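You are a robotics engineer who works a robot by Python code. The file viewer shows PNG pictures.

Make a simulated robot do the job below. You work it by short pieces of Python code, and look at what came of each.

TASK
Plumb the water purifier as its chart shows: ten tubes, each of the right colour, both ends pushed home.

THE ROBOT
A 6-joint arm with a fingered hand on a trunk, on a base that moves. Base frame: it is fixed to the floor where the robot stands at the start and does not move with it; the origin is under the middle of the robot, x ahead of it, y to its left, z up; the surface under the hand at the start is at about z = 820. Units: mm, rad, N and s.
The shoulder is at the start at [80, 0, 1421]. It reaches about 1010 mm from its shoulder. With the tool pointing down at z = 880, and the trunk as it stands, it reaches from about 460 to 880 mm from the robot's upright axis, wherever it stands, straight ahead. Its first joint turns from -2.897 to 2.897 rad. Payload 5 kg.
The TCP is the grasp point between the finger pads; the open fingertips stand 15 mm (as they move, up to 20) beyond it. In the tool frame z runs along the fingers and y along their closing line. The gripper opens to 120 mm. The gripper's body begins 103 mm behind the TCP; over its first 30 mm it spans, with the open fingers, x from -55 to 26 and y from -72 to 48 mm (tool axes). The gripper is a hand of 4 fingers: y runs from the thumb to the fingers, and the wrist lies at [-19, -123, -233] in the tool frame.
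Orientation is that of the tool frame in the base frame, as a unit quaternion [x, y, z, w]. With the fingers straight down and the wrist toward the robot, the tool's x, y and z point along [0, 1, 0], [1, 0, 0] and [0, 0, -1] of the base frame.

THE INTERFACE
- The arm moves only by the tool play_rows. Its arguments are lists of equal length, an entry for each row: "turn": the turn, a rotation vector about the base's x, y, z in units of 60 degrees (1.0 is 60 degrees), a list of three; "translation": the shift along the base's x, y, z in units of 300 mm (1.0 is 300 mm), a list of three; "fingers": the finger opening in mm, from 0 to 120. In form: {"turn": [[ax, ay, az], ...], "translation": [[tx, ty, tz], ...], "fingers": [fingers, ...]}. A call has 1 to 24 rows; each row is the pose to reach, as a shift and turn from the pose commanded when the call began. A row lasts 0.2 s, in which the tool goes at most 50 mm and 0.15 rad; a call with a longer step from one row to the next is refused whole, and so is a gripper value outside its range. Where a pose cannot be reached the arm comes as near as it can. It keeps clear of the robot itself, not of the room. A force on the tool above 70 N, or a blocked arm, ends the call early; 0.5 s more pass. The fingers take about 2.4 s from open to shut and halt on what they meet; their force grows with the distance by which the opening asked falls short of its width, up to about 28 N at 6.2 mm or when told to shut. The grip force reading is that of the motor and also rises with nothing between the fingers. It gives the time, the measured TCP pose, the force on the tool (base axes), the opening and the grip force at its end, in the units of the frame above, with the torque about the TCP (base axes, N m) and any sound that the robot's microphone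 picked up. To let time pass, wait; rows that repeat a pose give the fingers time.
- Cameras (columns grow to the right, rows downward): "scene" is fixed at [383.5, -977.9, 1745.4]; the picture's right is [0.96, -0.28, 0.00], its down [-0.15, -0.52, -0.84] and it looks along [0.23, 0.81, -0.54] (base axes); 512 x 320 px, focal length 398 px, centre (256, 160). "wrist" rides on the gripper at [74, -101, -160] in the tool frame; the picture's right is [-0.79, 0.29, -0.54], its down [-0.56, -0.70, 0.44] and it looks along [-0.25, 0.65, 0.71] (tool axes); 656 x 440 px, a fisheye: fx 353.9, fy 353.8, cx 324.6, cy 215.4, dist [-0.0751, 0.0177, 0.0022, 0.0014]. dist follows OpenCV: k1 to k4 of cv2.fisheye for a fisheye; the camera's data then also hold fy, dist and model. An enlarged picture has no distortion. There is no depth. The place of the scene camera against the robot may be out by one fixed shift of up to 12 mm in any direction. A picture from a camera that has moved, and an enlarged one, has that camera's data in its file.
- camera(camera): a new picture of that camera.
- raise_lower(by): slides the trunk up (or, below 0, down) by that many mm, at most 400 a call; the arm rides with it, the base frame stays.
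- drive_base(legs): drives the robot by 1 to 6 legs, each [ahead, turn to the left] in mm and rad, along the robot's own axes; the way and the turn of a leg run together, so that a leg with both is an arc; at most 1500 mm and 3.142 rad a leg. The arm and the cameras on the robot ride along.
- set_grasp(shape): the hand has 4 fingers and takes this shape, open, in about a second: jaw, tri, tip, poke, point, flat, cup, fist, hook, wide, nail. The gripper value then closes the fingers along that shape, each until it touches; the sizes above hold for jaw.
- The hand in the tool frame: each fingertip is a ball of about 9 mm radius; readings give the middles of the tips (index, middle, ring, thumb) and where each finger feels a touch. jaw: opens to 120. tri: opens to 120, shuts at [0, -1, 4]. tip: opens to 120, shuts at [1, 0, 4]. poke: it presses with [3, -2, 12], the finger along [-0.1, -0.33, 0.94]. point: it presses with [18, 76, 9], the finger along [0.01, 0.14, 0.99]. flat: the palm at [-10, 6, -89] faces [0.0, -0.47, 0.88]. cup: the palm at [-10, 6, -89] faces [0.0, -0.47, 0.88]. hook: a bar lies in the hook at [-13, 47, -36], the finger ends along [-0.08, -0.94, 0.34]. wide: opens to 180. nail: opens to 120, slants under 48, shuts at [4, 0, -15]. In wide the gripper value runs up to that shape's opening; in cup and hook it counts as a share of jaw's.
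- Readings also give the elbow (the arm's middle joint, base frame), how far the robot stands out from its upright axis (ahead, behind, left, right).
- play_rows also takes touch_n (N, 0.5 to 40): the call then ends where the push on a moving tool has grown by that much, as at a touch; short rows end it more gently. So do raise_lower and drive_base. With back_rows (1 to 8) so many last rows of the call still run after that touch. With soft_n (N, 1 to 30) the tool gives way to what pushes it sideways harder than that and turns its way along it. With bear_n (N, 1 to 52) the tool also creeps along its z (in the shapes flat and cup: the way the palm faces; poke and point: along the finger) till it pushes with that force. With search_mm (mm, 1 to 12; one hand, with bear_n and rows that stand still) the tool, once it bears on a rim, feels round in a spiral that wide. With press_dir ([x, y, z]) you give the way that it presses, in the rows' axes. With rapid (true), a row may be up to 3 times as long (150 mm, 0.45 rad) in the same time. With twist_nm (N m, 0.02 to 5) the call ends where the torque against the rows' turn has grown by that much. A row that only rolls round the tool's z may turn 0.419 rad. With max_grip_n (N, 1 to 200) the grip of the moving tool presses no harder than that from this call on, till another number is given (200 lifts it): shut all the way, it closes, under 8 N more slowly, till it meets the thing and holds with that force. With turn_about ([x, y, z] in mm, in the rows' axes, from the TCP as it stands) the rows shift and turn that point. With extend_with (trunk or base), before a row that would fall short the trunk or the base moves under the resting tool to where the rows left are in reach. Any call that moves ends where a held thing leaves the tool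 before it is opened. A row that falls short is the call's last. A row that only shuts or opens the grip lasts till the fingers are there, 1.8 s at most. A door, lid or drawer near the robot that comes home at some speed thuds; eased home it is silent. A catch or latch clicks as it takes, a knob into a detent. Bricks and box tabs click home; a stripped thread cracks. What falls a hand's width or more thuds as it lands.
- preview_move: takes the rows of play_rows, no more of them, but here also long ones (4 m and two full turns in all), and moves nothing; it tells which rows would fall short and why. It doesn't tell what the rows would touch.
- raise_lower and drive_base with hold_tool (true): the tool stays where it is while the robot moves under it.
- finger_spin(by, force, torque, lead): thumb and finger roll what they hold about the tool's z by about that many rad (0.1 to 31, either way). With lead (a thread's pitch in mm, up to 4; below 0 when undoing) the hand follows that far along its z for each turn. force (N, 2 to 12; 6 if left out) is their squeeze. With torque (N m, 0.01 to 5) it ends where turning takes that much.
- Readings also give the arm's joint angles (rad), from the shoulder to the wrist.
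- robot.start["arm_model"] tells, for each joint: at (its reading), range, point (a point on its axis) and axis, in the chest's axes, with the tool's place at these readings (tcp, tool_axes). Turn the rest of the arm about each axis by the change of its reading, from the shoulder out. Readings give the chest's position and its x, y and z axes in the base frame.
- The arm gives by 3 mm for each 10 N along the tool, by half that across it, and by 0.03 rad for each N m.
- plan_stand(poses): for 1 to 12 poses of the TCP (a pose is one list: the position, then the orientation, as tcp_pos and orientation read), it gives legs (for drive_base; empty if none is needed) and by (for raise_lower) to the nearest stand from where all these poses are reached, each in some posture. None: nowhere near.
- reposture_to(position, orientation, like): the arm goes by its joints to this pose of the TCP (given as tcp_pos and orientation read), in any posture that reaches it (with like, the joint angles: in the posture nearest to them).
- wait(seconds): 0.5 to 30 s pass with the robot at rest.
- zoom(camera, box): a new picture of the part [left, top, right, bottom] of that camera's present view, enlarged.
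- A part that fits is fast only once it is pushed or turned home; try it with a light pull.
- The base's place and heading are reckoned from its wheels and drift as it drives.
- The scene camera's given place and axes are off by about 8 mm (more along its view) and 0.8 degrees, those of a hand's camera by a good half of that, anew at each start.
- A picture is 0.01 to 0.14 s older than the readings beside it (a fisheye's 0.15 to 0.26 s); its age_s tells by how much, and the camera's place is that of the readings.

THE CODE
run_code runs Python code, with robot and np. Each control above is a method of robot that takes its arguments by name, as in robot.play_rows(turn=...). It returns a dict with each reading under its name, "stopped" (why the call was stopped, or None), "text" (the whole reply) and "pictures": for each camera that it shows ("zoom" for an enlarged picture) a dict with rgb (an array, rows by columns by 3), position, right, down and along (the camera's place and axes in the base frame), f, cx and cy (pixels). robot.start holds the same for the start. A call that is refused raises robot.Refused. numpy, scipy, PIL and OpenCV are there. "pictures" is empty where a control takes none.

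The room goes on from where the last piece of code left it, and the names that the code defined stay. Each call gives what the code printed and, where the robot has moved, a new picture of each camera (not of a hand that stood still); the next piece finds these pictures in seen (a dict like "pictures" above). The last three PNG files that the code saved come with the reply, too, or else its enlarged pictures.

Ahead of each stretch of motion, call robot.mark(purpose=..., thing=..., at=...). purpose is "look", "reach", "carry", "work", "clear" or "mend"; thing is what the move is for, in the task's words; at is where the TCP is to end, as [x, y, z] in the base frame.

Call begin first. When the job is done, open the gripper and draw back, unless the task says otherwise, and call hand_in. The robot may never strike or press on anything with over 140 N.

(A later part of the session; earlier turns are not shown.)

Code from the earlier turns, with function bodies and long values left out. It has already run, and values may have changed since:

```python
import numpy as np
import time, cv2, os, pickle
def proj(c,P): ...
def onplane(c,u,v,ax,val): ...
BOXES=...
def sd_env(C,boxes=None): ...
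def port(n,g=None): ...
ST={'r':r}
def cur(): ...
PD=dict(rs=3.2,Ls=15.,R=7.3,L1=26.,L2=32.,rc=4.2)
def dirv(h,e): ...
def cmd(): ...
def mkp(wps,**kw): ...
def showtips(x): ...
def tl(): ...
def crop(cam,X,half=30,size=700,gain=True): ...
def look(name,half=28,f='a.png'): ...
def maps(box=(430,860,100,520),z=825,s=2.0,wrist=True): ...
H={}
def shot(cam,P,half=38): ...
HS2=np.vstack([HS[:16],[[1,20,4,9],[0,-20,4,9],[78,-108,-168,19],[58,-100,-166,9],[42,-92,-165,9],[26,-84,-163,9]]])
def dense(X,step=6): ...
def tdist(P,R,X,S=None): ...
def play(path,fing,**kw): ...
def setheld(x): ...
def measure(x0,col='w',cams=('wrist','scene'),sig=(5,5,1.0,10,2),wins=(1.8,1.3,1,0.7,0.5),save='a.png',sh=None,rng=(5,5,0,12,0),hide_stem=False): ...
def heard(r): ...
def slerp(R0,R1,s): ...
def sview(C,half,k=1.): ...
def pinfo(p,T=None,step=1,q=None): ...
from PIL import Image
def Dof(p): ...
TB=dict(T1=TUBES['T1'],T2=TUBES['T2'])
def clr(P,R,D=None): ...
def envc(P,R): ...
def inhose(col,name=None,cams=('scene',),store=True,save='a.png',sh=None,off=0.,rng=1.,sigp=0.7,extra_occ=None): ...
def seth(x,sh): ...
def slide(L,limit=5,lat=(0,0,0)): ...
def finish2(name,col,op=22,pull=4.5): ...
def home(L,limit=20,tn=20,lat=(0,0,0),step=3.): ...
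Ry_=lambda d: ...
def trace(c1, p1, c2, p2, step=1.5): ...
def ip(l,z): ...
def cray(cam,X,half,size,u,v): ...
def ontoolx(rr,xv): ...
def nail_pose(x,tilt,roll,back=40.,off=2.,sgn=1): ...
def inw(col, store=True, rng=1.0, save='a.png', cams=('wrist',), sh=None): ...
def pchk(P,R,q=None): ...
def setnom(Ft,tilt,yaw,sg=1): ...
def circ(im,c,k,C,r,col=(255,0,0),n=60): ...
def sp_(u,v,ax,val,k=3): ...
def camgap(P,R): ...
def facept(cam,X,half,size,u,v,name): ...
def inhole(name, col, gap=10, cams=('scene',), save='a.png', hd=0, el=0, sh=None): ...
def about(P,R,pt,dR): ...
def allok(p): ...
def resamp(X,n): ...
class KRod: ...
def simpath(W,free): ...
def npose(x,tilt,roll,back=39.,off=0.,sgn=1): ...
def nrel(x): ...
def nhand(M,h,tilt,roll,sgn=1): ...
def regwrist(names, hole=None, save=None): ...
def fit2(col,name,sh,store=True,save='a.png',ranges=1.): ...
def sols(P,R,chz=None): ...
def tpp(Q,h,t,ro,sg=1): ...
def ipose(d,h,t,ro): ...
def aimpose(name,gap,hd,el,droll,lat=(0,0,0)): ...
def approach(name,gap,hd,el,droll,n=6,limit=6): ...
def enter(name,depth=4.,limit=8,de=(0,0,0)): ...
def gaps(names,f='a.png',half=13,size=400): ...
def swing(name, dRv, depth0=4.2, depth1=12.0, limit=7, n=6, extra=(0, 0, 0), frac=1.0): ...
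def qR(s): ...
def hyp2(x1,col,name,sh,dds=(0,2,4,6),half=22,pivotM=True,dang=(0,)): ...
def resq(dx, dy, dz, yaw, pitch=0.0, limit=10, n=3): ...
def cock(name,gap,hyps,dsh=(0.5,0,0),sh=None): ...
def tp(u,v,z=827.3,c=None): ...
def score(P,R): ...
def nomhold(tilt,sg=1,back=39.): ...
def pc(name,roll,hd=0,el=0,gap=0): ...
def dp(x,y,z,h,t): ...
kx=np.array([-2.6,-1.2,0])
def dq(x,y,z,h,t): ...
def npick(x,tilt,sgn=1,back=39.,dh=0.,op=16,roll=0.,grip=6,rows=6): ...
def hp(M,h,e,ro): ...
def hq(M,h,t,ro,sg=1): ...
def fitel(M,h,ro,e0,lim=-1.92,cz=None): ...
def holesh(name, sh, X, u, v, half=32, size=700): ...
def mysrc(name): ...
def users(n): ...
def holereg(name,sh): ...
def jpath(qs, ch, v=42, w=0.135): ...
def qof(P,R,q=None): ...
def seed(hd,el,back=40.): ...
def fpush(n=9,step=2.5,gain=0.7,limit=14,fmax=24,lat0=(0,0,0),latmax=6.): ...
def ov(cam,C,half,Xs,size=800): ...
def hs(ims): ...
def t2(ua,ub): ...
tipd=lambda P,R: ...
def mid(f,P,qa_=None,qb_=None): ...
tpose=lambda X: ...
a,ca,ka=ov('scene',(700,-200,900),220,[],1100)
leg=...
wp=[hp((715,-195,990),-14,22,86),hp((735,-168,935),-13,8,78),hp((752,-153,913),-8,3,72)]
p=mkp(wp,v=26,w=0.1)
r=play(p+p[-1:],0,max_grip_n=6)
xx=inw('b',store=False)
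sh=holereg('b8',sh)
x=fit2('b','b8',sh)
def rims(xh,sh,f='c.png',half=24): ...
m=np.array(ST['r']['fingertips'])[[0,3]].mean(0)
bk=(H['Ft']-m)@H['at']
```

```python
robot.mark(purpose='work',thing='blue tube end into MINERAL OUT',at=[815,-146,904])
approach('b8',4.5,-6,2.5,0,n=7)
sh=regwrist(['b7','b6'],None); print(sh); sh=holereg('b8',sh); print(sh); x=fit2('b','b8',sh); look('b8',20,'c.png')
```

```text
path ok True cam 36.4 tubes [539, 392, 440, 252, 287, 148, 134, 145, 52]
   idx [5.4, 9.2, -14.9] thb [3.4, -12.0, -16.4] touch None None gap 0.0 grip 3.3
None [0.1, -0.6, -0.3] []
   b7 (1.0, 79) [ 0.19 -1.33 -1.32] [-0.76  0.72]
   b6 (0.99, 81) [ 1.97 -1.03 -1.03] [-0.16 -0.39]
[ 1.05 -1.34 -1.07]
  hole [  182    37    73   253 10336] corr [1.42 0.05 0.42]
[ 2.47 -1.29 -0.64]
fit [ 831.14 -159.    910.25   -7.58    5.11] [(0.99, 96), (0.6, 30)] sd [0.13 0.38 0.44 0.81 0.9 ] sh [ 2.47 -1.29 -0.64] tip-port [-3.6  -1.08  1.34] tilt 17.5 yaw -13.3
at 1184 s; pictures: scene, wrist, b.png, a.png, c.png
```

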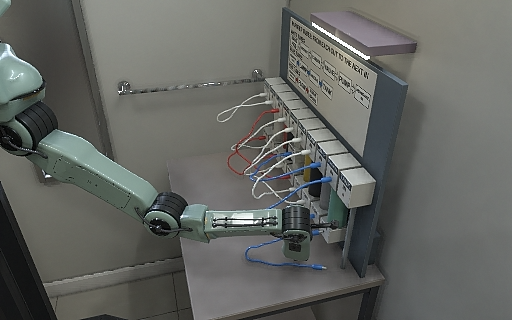

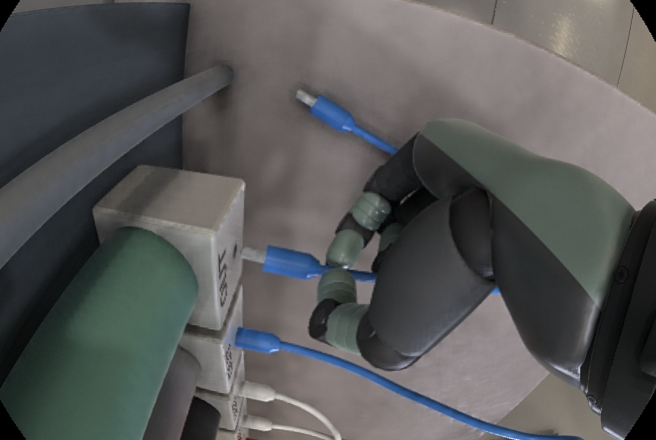

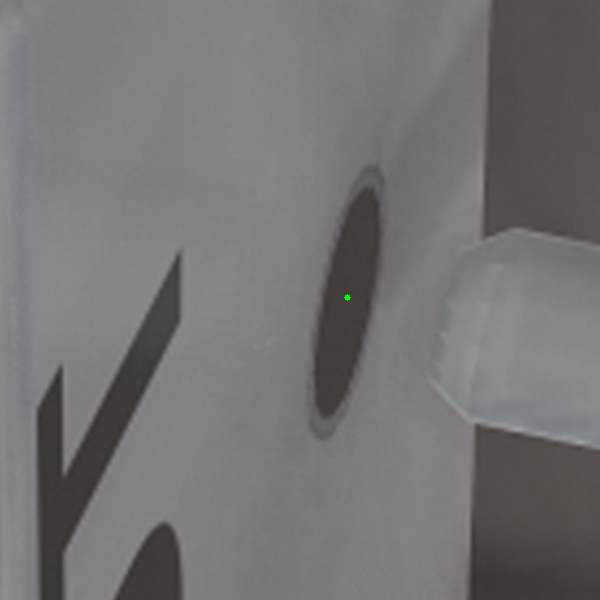

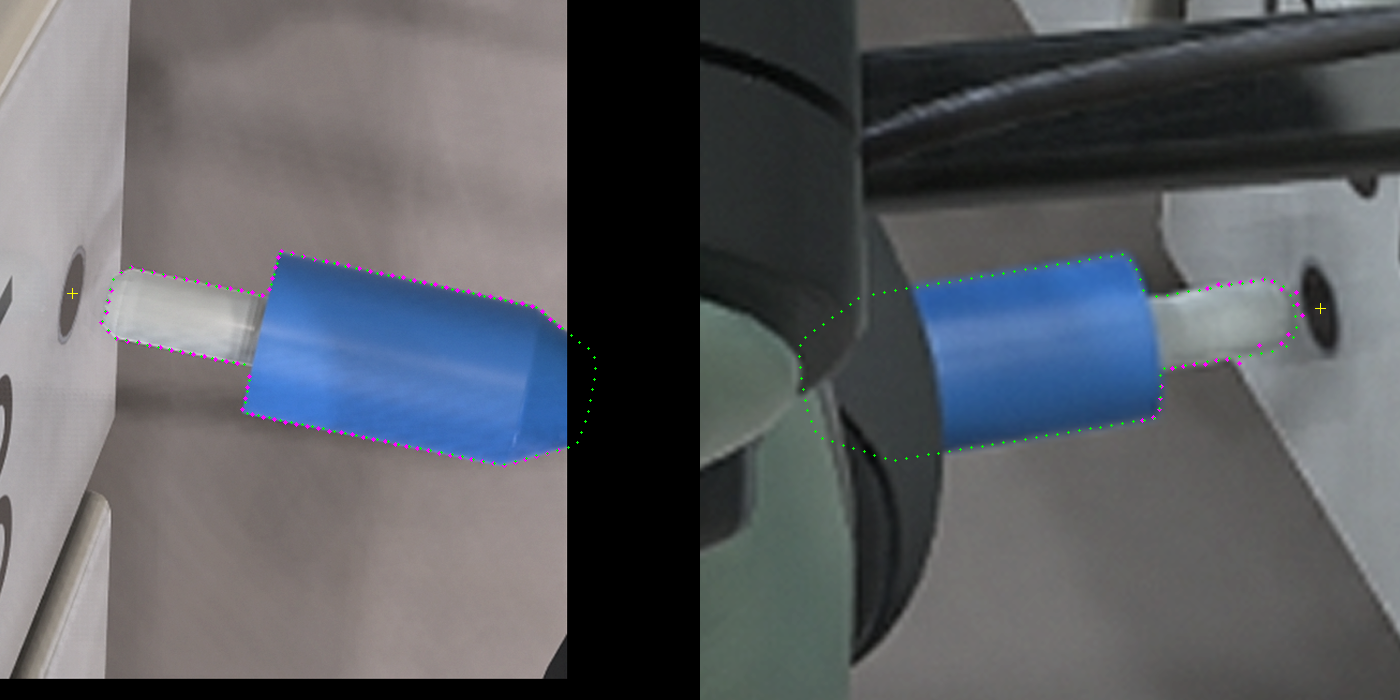

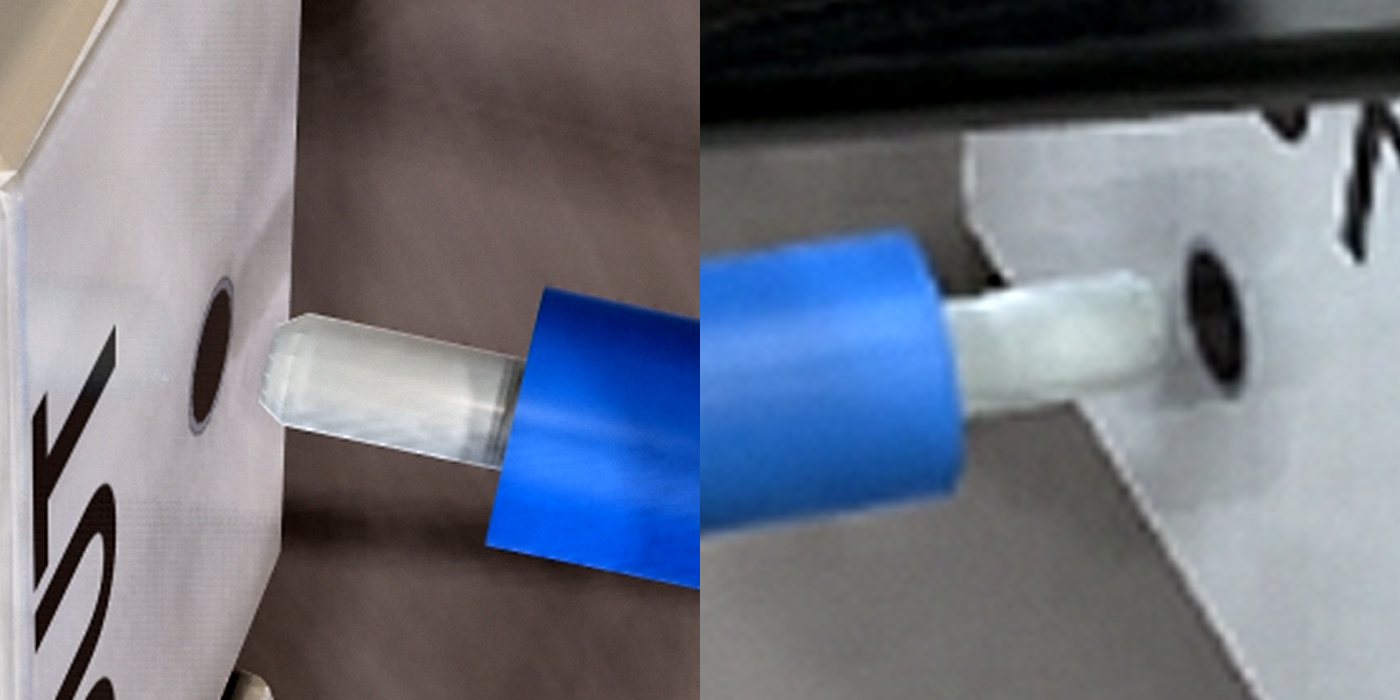

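```python
enter('b8',3.8,limit=7,de=(0.35,1.1,-1.1))
sh=regwrist(['b7','b6'],None); print(sh); x=inhole('b8','b',gap=11,cams=('wrist',),hd=-6,el=3,sh=sh); look('b8',20,'c.png')
```

```text
idx [5.4, 9.2, -14.9] thb [3.4, -12.0, -16.4] touch None None gap 0.0 grip 3.0
None [-1.5, 0.7, -0.2] []
   b7 (1.0, 80) [ 2.09 -0.31  0.08] [0.2  0.07]
   b6 (0.99, 81) [ 2.05 -0.39  0.05] [-0.19 -0.36]
[ 2.07 -0.11 -0.08]
in hole [ 837.1  -158.56  909.56   -4.83    3.9 ] [(0.97, 77)] sd [0.08 0.27 0.32 0.76 0.89] gap 11.3
at 1185 s; pictures: scene, wrist, a.png, c.png
```

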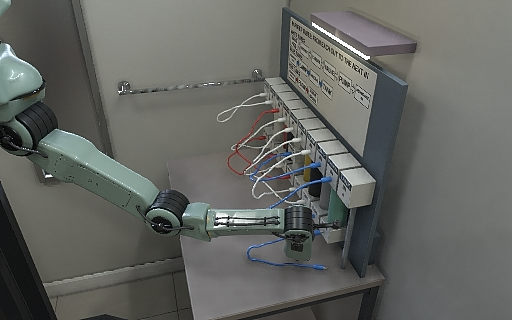

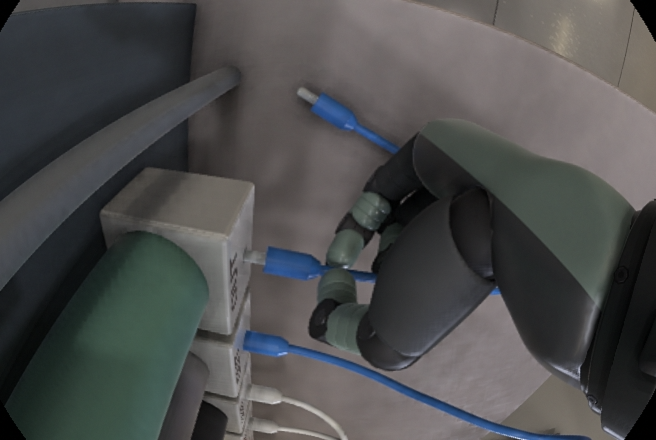

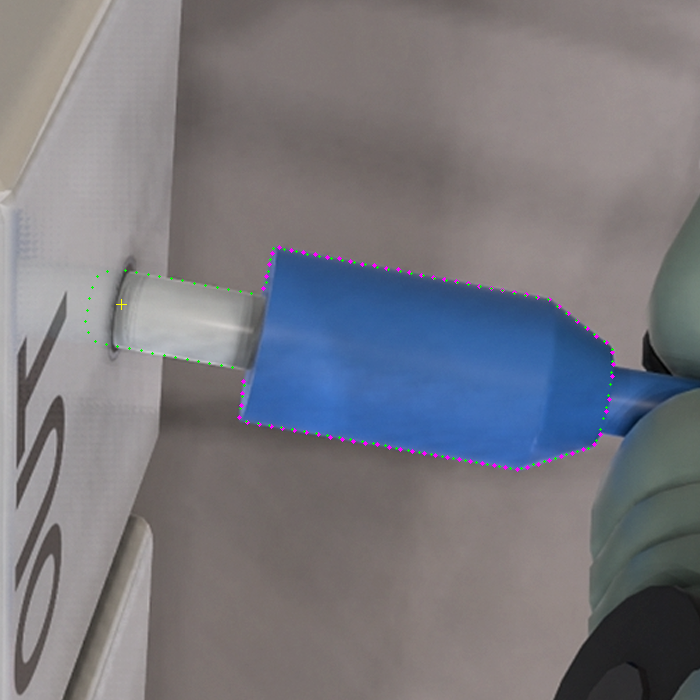

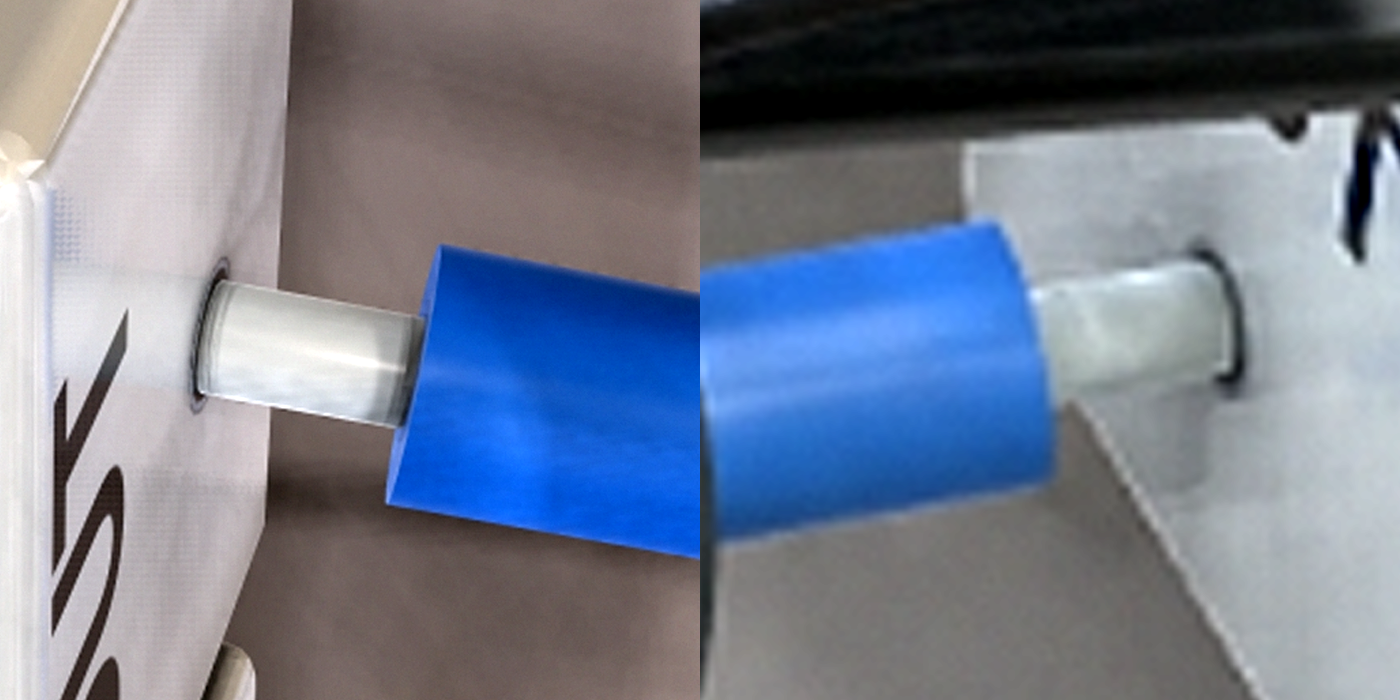

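```python
seth(x,sh); print(Dof([(cmd()[0]+[20,-3,3],cmd()[1])]),allok([(cmd()[0]+[20,-3,3],cmd()[1])]))
swing('b8',[0,0,0],2.5,7.0,n=5,frac=0.75)
s=fpush(n=10,gain=0.5); print(s); tl()
sh=regwrist(['b7','b6'],None); x=inhole('b8','b',gap=1.,cams=('wrist',),hd=0,el=0,sh=sh)
```

```text
729.5151367622883 True
 ok True cam [31.6, 30.7, 29.7, 28.8, 28.8] shift [ 0.   -3.39  2.75] 4.184621918035502
   idx [4.4, 8.8, -14.1] thb [3.2, -11.4, -16.4] touch None None gap 0.0 grip 7.5
None [-3.9, 0.8, -0.4] []
  0 [2.  0.7 1. ] [-4.6 -0.1  0.7] tips 19.6 [] 
  1 [4.  0.6 2.2] [-5.8 -0.2  0.2] tips 19.6 [] 
  2 [5.9 0.  1.6] [-9.3  0.3  0.2] tips 19.6 [] 
  3 [ 8.7 -0.1  2.2] [-10.2  -0.5   0.3] tips 19.6 ['heard: snap'] 
  4 [11.3 -0.2  2.9] [-12.    0.4   1.1] tips 19.6 [] 
  5 [11.3 -1.4  3.8] [-18.3   0.1   0.1] tips 20.3 [] 
True
   idx [4.8, 9.4, -15.1] thb [1.8, -10.6, -16.8] touch None [8.8, -5.2, -6.9] gap 0.0 grip 13.5
   b7 (0.99, 79) [ 1.83 -0.4  -0.15] [0.07 0.02]
   b6 (0.94, 81) [ 1.74 -0.39 -0.18] [-0.27 -0.44]
in hole [ 848.45 -159.44  910.36   -0.16    0.28] [(1.0, 78)] sd [0.1  0.26 0.3  1.09 1.3 ] gap -0.1
at 1190 s; pictures: scene, wrist, a.png
```

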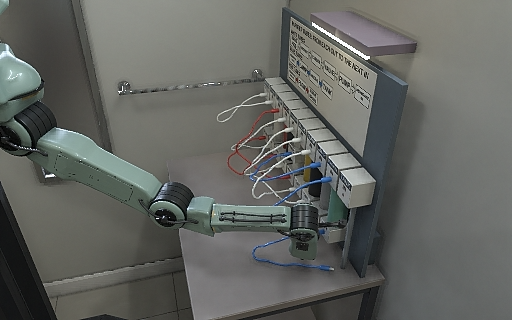

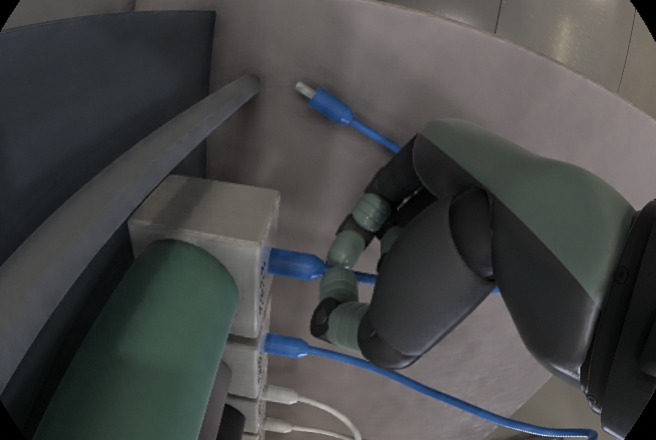

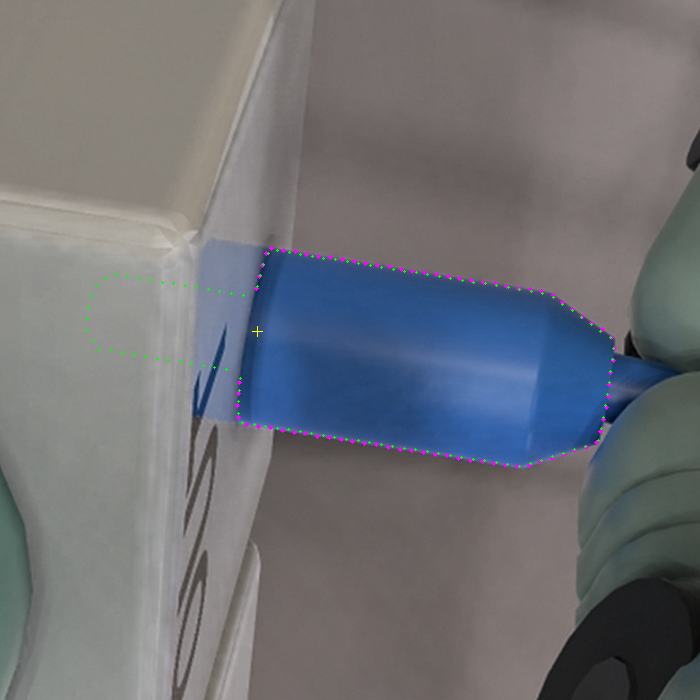

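```python
r=finish2('b8','b',op=22,pull=6.5)
gaps(['b8','b7','b6','b5'],'b.png')
maps((560,900,-330,-20),825,1.9,wrist=False)
xf=measure(np.array([850,-222,827.3,-13,0.]),'b',cams=('scene',),save=None,rng=(10,8,0,12,0)); xw=measure(xf+np.r_[kx,0,0],'b',cams=('wrist',),save='a.png')
```

```text
pull [6.85, -0.92, -0.05] [-7.4  1.6  0.2]
   idx [4.2, 20.4, -15.2] thb [2.1, -21.2, -16.2] touch None None gap 22.3 grip 0.0
 F [0.7, 0.4, 0.2]
plug [ 844.17 -230.5   827.14  -14.26    1.08] [(0.44, 109)] sd [0.48 0.81 0.96 1.26 1.41]
plug [ 839.53 -234.37  827.69  -25.87   -0.53] [(0.99, 111)] sd [0.06 0.17 0.71 0.25 0.96]
at 1192 s; pictures: scene, wrist, b.png, map.png, a.png
```

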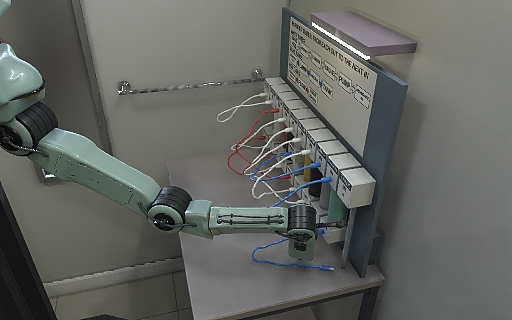

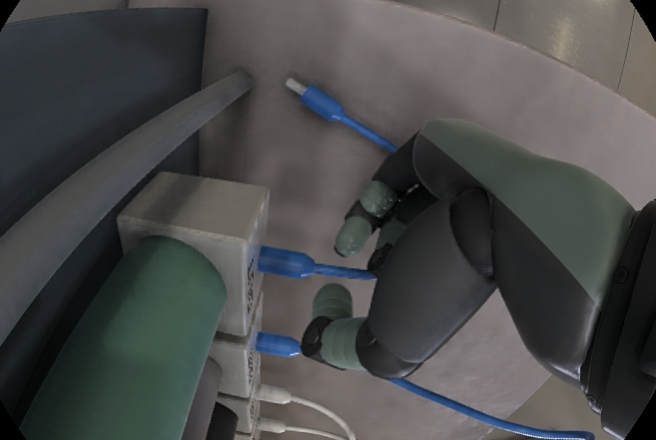

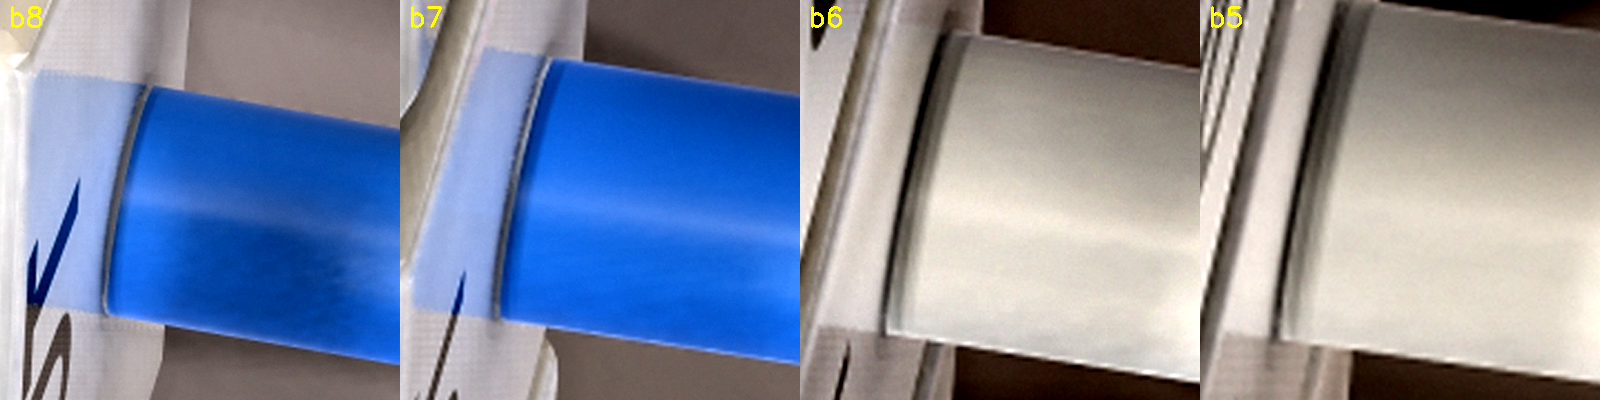

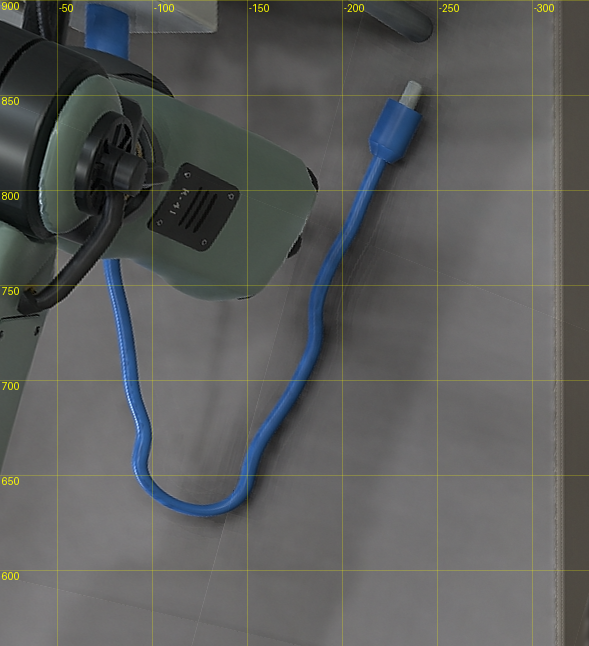

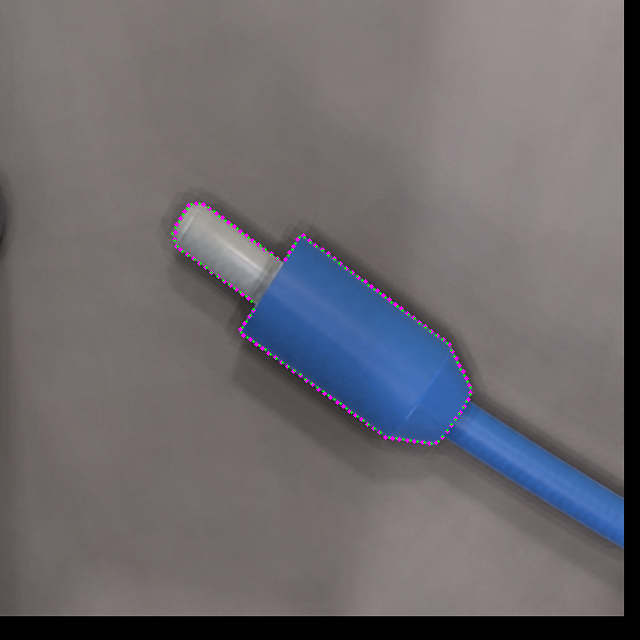

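```python
T8a=np.array([(847,-160,910),(817,-160,910),(770,-158,908),(727,-155,904),(680,-151,893),(643,-146,880),(622,-162,862),(635,-182,855),(660,-185,850),(693,-197,845),(746,-197,835),(780,-206,829)],float); leg=dense(T8a[:8])
x=xw.copy(); x[2]=827.3; x[4]=0; xp=x.copy()
def pk(dh,ro,t=46,back=36.5):
    xx=x.copy(); xx[:3]-=back*dirv(x[3],0); xx[3]+=dh; return npose(xx,t,ro,0,0,-1)[:2]
for t in (46,52):
 for dh in (12,20,25):
  for ro in (0,5):
    P,R=pk(dh,ro,t); W=HS2[:,:3]@R.T+P; e=(sd_env(W[W[:,2]>850])-HS2[W[:,2]>850,3]).min()
    print(t,dh,ro,'leg',[round(tdist(P+[0,dy,z],R,leg)[0]) for dy,z in ((0,0),(0,10),(0,20),(-10,20),(-15,40))],'env %.0f'%e,sols(P,R)[:1],Dof([(P,R)]).round())
```

```text
46 12 0 leg [-8, -5, -8, 2, 11] env 13 [[0.5, 0.69, 0.96, 0.89, -1.2, -2.25, 124]] 699.0
46 12 5 leg [0, 0, -4, 6, 16] env 13 [[0.52, 0.71, 0.9, 0.99, -1.2, -2.28, 113]] 707.0
46 20 0 leg [0, 2, 1, 10, 19] env 17 [[0.52, 0.78, 0.79, 0.95, -1.29, -2.41, 125]] 719.0
46 20 5 leg [8, 7, 5, 15, 19] env 16 [[0.54, 0.82, 0.69, 1.04, -1.29, -2.45, 116]] 729.0
46 25 0 leg [6, 7, 6, 16, 19] env 19 [[0.53, 0.86, 0.64, 0.98, -1.32, -2.53, 126]] 733.0
46 25 5 leg [13, 13, 11, 21, 20] env 18 [[0.55, 0.93, 0.47, 1.07, -1.32, -2.6, 119]] 744.0
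52 12 0 leg [-9, -8, -5, 4, 7] env 17 [[0.5, 0.64, 1.01, 0.95, -1.15, -2.34, 107]] 691.0
52 12 5 leg [-3, -2, -3, 6, 12] env 17 [[0.52, 0.65, 0.96, 1.05, -1.15, -2.37, 96]] 699.0
52 20 0 leg [0, 1, 3, 12, 16] env 21 [[0.53, 0.72, 0.85, 1.02, -1.24, -2.5, 108]] 712.0
52 20 5 leg [7, 7, 5, 15, 20] env 18 [[0.55, 0.75, 0.77, 1.11, -1.25, -2.53, 99]] 722.0
52 25 0 leg [6, 7, 9, 18, 20] env 22 [[0.54, 0.79, 0.72, 1.05, -1.3, -2.61, 110]] 726.0
52 25 5 leg [13, 13, 12, 21, 20] env 20 [[0.56, 0.84, 0.59, 1.14, -1.3, -2.66, 103]] 737.0
at 1192 s; pictures: none, as the robot has not moved
```

```python
Pp,Rp=pk(20,4); P0,R0=cmd(); ch=np.array(ST['r']['chest position'])
p1=[(P0-R0[:,2]*14+[-4,0,0],R0),(P0-R0[:,2]*42+[-14,0,2],R0)]
qa=qof(*p1[-1]); qe=qof(Pp+[-4,-8,30],Rp,np.array([0.54,0.82,0,0.69,1.04,-1.29,-2.45])); qd=qof(Pp+[-22,-24,62],Rp,qe); print(qa,qd,qe)
qs=[qa,mid(0.12,(745,-235,935)),mid(0.35,(715,-275,945)),mid(0.65,(725,-285,930)),mid(0.88,(765,-262,900)),qd,qe]
p=p1+jpath(qs,ch); print(len(p),allok(p),Dof(p)); pinfo(p,dict(T7=TB['T7'],T8=T8a),2)
```

```text
[ 0.5   0.88  0.    0.94  0.59 -1.81  1.73] [ 0.58  0.77  0.    0.97  0.99 -1.44 -2.28] [ 0.55  0.8   0.    0.82  1.01 -1.35 -2.36]
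33 True 715.7303583261929
0  [ 794. -157.  908.] [ 0.46  0.91  0.85  0.58 -1.73  1.73] arm 99 env 37 T8 2
2  [ 763. -202.  925.] [ 0.55  0.87  0.96  0.61 -1.79  1.57] arm 149 env 64 
4  [ 747. -233.  934.] [ 0.61  0.87  0.98  0.64 -1.77  1.28] arm 185 env 72 
6  [ 735. -249.  940.] [ 0.64  0.87  0.97  0.66 -1.74  1.  ] arm 200 env 78 
8  [ 724. -264.  944.] [ 0.67  0.88  0.96  0.69 -1.72  0.72] arm 203 env 84 
10  [ 717. -274.  945.] [ 0.69  0.89  0.95  0.72 -1.69  0.46] arm 206 env 92 
12  [ 714. -275.  944.] [ 0.69  0.89  0.95  0.75 -1.67  0.19] arm 206 env 99 
14  [ 713. -277.  943.] [ 0.69  0.88  0.97  0.77 -1.65 -0.05] arm 205 env 107 
16  [ 715. -279.  941.] [ 0.69  0.87  1.    0.79 -1.62 -0.29] arm 202 env 113 
18  [ 718. -282.  938.] [ 0.69  0.86  1.02  0.82 -1.6  -0.54] arm 198 env 106 
20  [ 723. -284.  933.] [ 0.68  0.84  1.04  0.84 -1.58 -0.79] arm 194 env 104 
22  [ 730. -284.  923.] [ 0.67  0.82  1.05  0.87 -1.55 -1.05] arm 188 env 102 
24  [ 738. -278.  909.] [ 0.66  0.8   1.05  0.9  -1.53 -1.32] arm 179 env 87 
26  [ 751. -268.  899.] [ 0.64  0.78  1.05  0.92 -1.51 -1.58] arm 172 env 77 
28  [ 768. -261.  901.] [ 0.62  0.77  1.05  0.95 -1.48 -1.85] arm 169 env 65 
30  [ 784. -253.  897.] [ 0.6   0.77  1.02  0.98 -1.47 -2.13] arm 167 env 51 
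32  [ 812. -225.  853.] [ 0.55  0.8   0.82  1.   -1.35 -2.36] arm 148 env 18 T8 14
at 1192 s; pictures: none, as the robot has not moved
```

```python
robot.mark(purpose='reach',thing='free end of the MINERAL OUT tube',at=Pp.round().tolist())
pp=p[:-1]+[((p[-2][0]*0.35+p[-1][0]*0.65),slerp(p[-2][1],p[-1][1],0.7)),p[-1],p[-1]]
r=play(pp,[22]*8+[15]*(len(pp)-8)); print(r['stopped'],r['wrist_force'],heard(r)); tl()
xs=measure(xp-np.r_[kx,0,0],'b',cams=('scene',),save=None)
xw2=measure(xp,'b',cams=('wrist',)); showtips(xw2)
Image.fromarray(sview((800,-205,860),90)).save('b.png')
```

```text
None [-0.1, -0.6, -0.6] []
   idx [5.9, 16.7, -14.7] thb [2.8, -17.7, -16.3] touch None None gap 15.3 grip 0.1
plug [ 842.88 -235.2   827.31  -25.12   -0.97] [(0.82, 98)] sd [0.48 0.77 0.96 0.94 0.99]
plug [ 842.17 -234.8   828.72  -27.08    0.4 ] [(0.94, 108)] sd [1.56 0.66 0.58 0.62 0.29]
  tips (fwd,left,up) [-51.37   3.78  33.85 -37.85 -28.03  34.81] touch [None, None]
at 1200 s; pictures: scene, wrist, a.png, b.png
```

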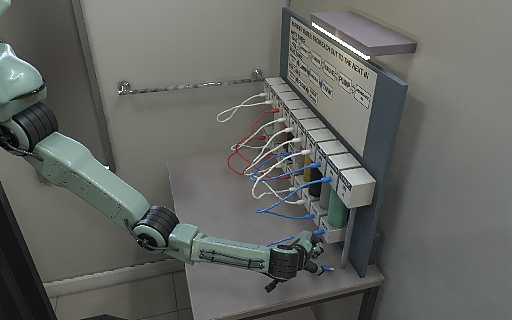

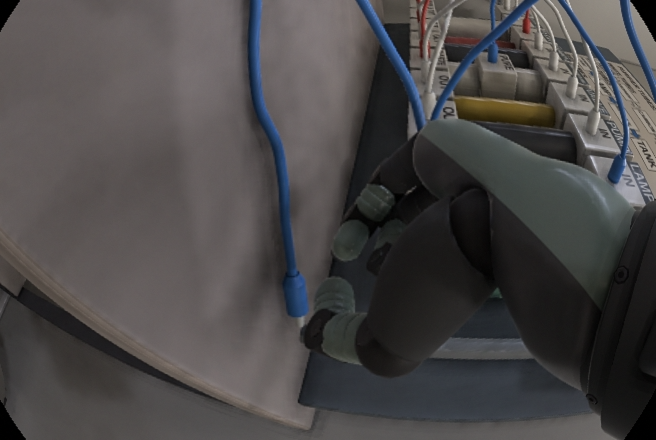

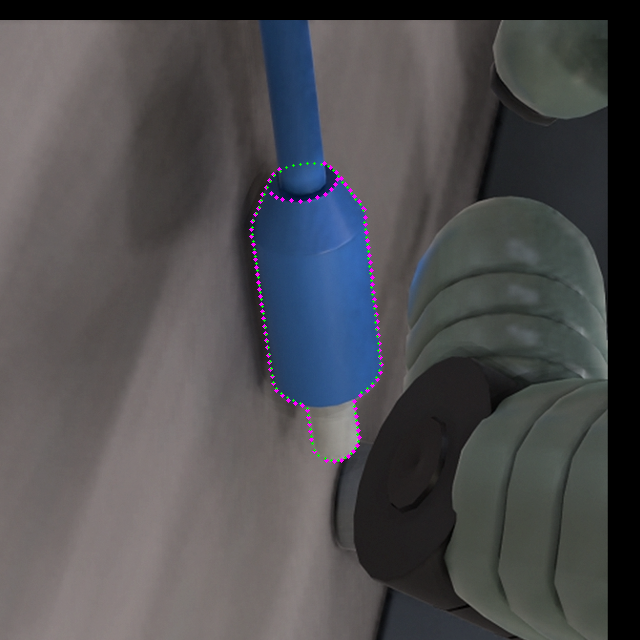

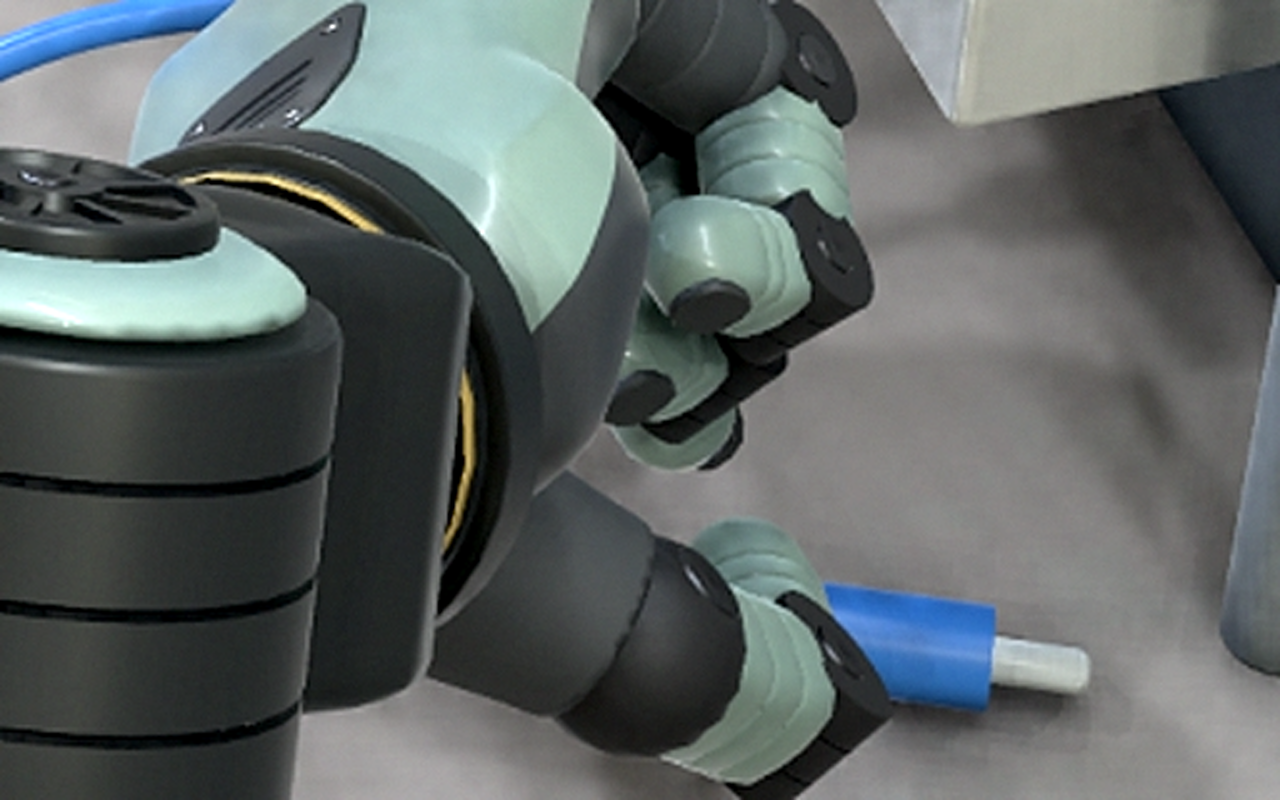

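```python
x=np.array([840.6,-234.3,827.3,-26,0.])
npick(x,46,-1,back=37.5,dh=20,op=15,roll=4)
xs2=measure(xs+[2,6,0,12,0],'b',cams=('scene',),save='a.png',rng=(5,10,0,14,0))
Image.fromarray(np.hstack([crop('scene',np.array([820,-218,835.]),45),crop('wrist',np.array([805,-215,830.]),45)])).save('b.png')
```

```text
down stopped in row 4: [0.3, -0.9, 1.0]
  tips (fwd,left,up) [-49.68  16.01   2.88 -37.32 -16.69   4.24] touch [None, array([-36.63,  -9.7 ,  -6.72])]
   idx [5.2, 9.1, -13.8] thb [3.1, -11.0, -15.4] touch [9.7, 3.0, -5.1] [10.4, -5.5, -6.2] gap 0.0 grip 6.2
  tips (fwd,left,up) [-45.62  11.26   2.59 -38.35  -7.62   3.86] touch [array([-40.82,   7.2 ,  -7.09]), array([-39.09,  -1.22,  -7.39])]
 tips apart 20.3 [0.1, 0.8, 2.7]
  pocket: 37.2 behind, 2.4 to +y, 0.3 above; tilt 41 yaw -20
plug [ 848.63 -221.47  827.33   -9.48   -1.01] [(0.96, 108)] sd [0.47 0.78 0.95 0.67 0.73]
at 1205 s; pictures: scene, wrist, a.png, b.png
```

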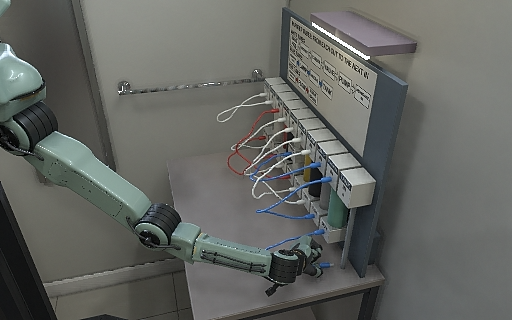

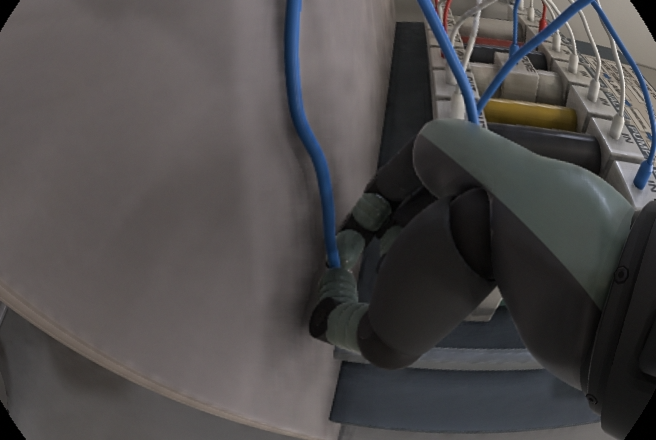

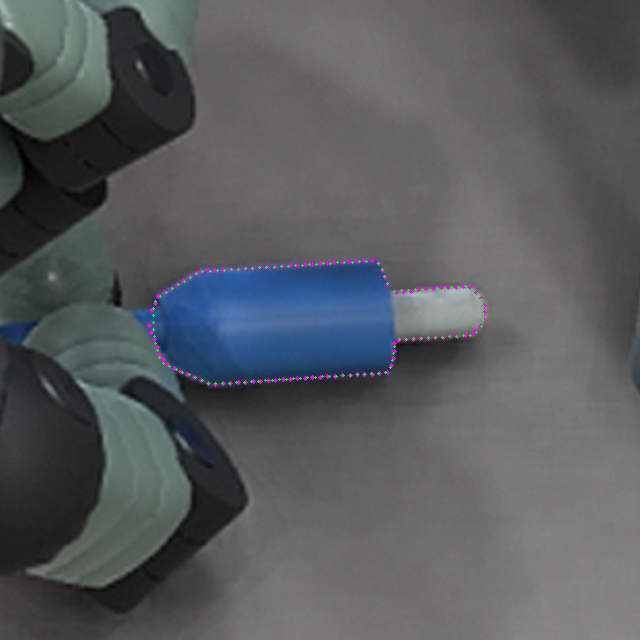

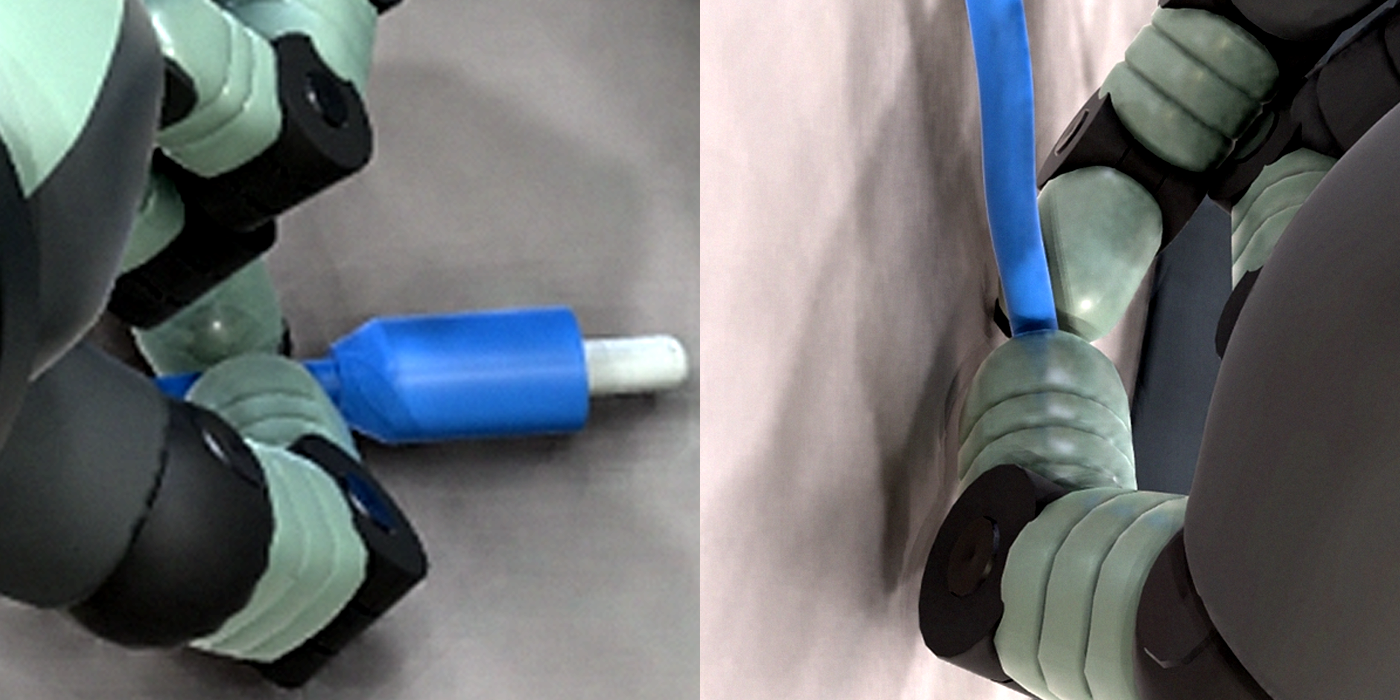

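```python
xk=xs2.copy(); xk[:3]+=np.array([840.6,-234.3,827.3])-xs[:3]; xk[4]=0; xk[2]=827.3; setheld(xk); print(H['Ft'],H['at'])
robot.mark(purpose='carry',thing='last blue tube end to TANK IN',at=[778,-237,1096])
P0,R0=cmd(); p0=[(P0+d,R0) for d in ([0,0,5],[-3,-2,13],[-10,-7,22])]
tgt=port('t9')-dirv(0,10)*(14+30+37)
wp=[hp((770,-245,895),-10,6,3),hp((755,-250,985),-6,11,1),hp(tgt+[-4,-3,-25],-2,10,0),hp(tgt+[0,0,-6],0,6,0)]
p=p0+mkp(wp,v=30,w=0.115,start=p0[-1]); print(len(p),allok(p),Dof(p)); pinfo(p,dict(T7=TB['T7'],T8=T8a[:5]),2); assert allok(p)
r=play(p+p[-1:],0,max_grip_n=6); tl(); print(r['stopped'],r['wrist_force'],heard(r))
Image.fromarray(sview((770,-220,1030),200)).save('b.png')
```

```text
[-23.69  -3.09  18.45] [-0.7  -0.06  0.71]
14 True 725.3979454844787
0  [ 817. -214.  828.] [ 0.53  0.81  0.73  1.02 -1.29 -2.42] arm 123 env 5 T8 4
2  [ 807. -221.  845.] [ 0.54  0.78  0.84  1.   -1.35 -2.36] arm 141 env 22 T8 9
4  [ 793. -233.  869.] [ 0.57  0.72  1.    1.01 -1.4  -2.33] arm 146 env 40 T8 19
6  [ 775. -245.  919.] [ 0.61  0.68  1.19  1.03 -1.48 -2.3 ] arm 151 env 70 
8  [ 767. -247.  975.] [ 0.63  0.7   1.3   1.06 -1.56 -2.25] arm 163 env 83 
10  [ 770. -242. 1031.] [ 0.62  0.78  1.34  1.07 -1.64 -2.18] arm 176 env 72 
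12  [ 776. -235. 1079.] [ 0.61  0.89  1.29  1.06 -1.73 -2.11] arm 204 env 64 
13  [ 778. -234. 1086.] [ 0.6   0.92  1.26  1.06 -1.76 -2.1 ] arm 207 env 61 
   idx [5.2, 9.1, -13.8] thb [2.7, -11.6, -16.2] touch None None gap 0.0 grip 2.9
None [-0.3, 1.0, -0.6] []
at 1208 s; pictures: scene, wrist, b.png
```

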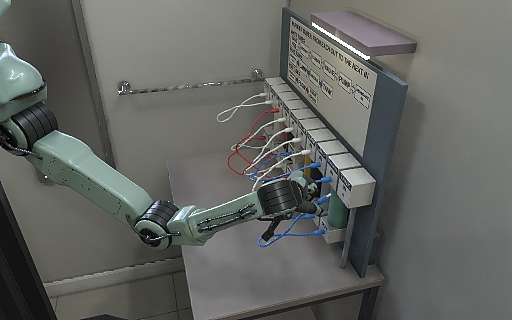

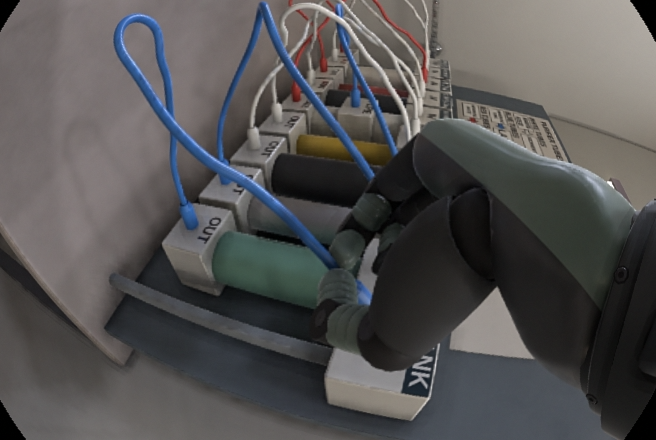

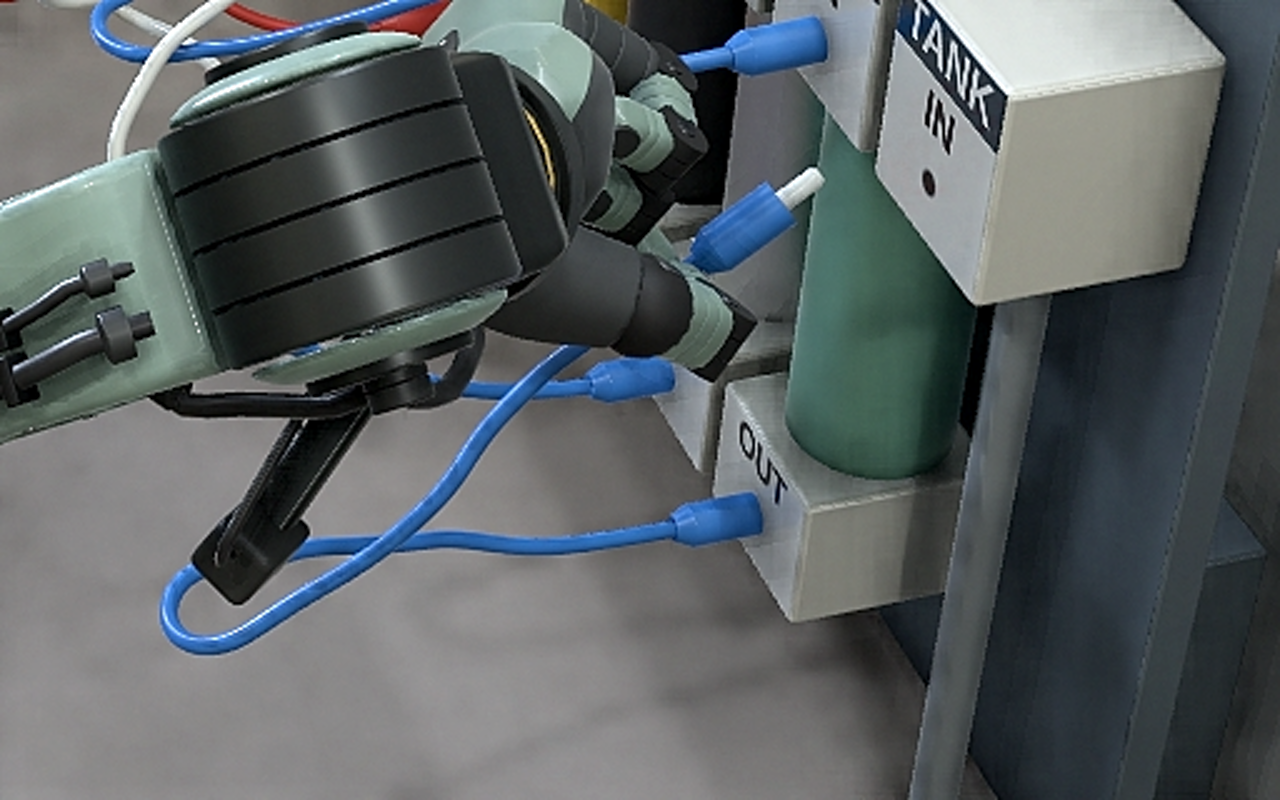

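```python
sh=regwrist(['b8','b7'],None); print(sh)
P,R=cur(); a=dirv(3,33); m=np.array(ST['r']['fingertips'])[[0,3]].mean(0); H['at']=R.T@a; H['Ft']=m+43*H['at']
x,q=inhose('b','t9',cams=('scene',),sh=sh,off=-3.,rng=0.7,save='b.png')
o=hyp2(x,'b','t9',sh,dds=(-4,-2,0,2,4,6)); print(np.degrees(np.arcsin(R[0,2])))
```

```text
b8 (0.92, 88) [ 1.68 -1.61  0.21] [-1.01  0.79]
   b7 (0.52, 89) [ 1.94 -1.39  0.22] [-0.9   0.57]
[ 1.67 -1.63  0.34]
held [ 800.9  -236.47 1112.13    3.23   32.41] [(0.95, 110)] sd [0.44 0.86 0.77 1.01 0.94] sh [ 1.67 -1.63  0.34] back 42.0 res [-0.1  0.6 -0.2] tilt 19 yaw -0.4 ('tip-port', array([-36.16,   0.9 ,   9.42]))
-4 0 [ 799.38 -239.26 1114.57    3.24   32.43] (0.95, 111) back 41.9 res [-0.1  3.8 -0.3] tip-port [-37.67  -1.88  11.86]
-2 0 [ 800.15 -237.87 1113.35    3.26   32.43] (0.95, 111) back 42.0 res [-0.6  2.4 -1.7] tip-port [-36.91  -0.49  10.64]
0 0 [ 800.9  -236.47 1112.13    3.24   32.42] (0.95, 111) back 42.1 res [-1.1  1.1 -3. ] tip-port [-36.16   0.91   9.43]
2 0 [ 801.64 -235.06 1110.92    3.27   32.43] (0.95, 111) back 42.1 res [-1.5 -0.3 -4.4] tip-port [-35.42   2.33   8.22]
4 0 [ 802.39 -233.66 1109.71    3.26   32.43] (0.95, 111) back 42.1 res [-2.  -1.7 -5.8] tip-port [-34.66   3.72   7.  ]
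6 0 [ 803.14 -232.25 1108.5     3.25   32.43] (0.95, 111) back 42.2 res [-2.5 -3.  -7.2] tip-port [-33.91   5.13   5.8 ]
51.367747758165116
at 1208 s; pictures: b.png, a.png
```

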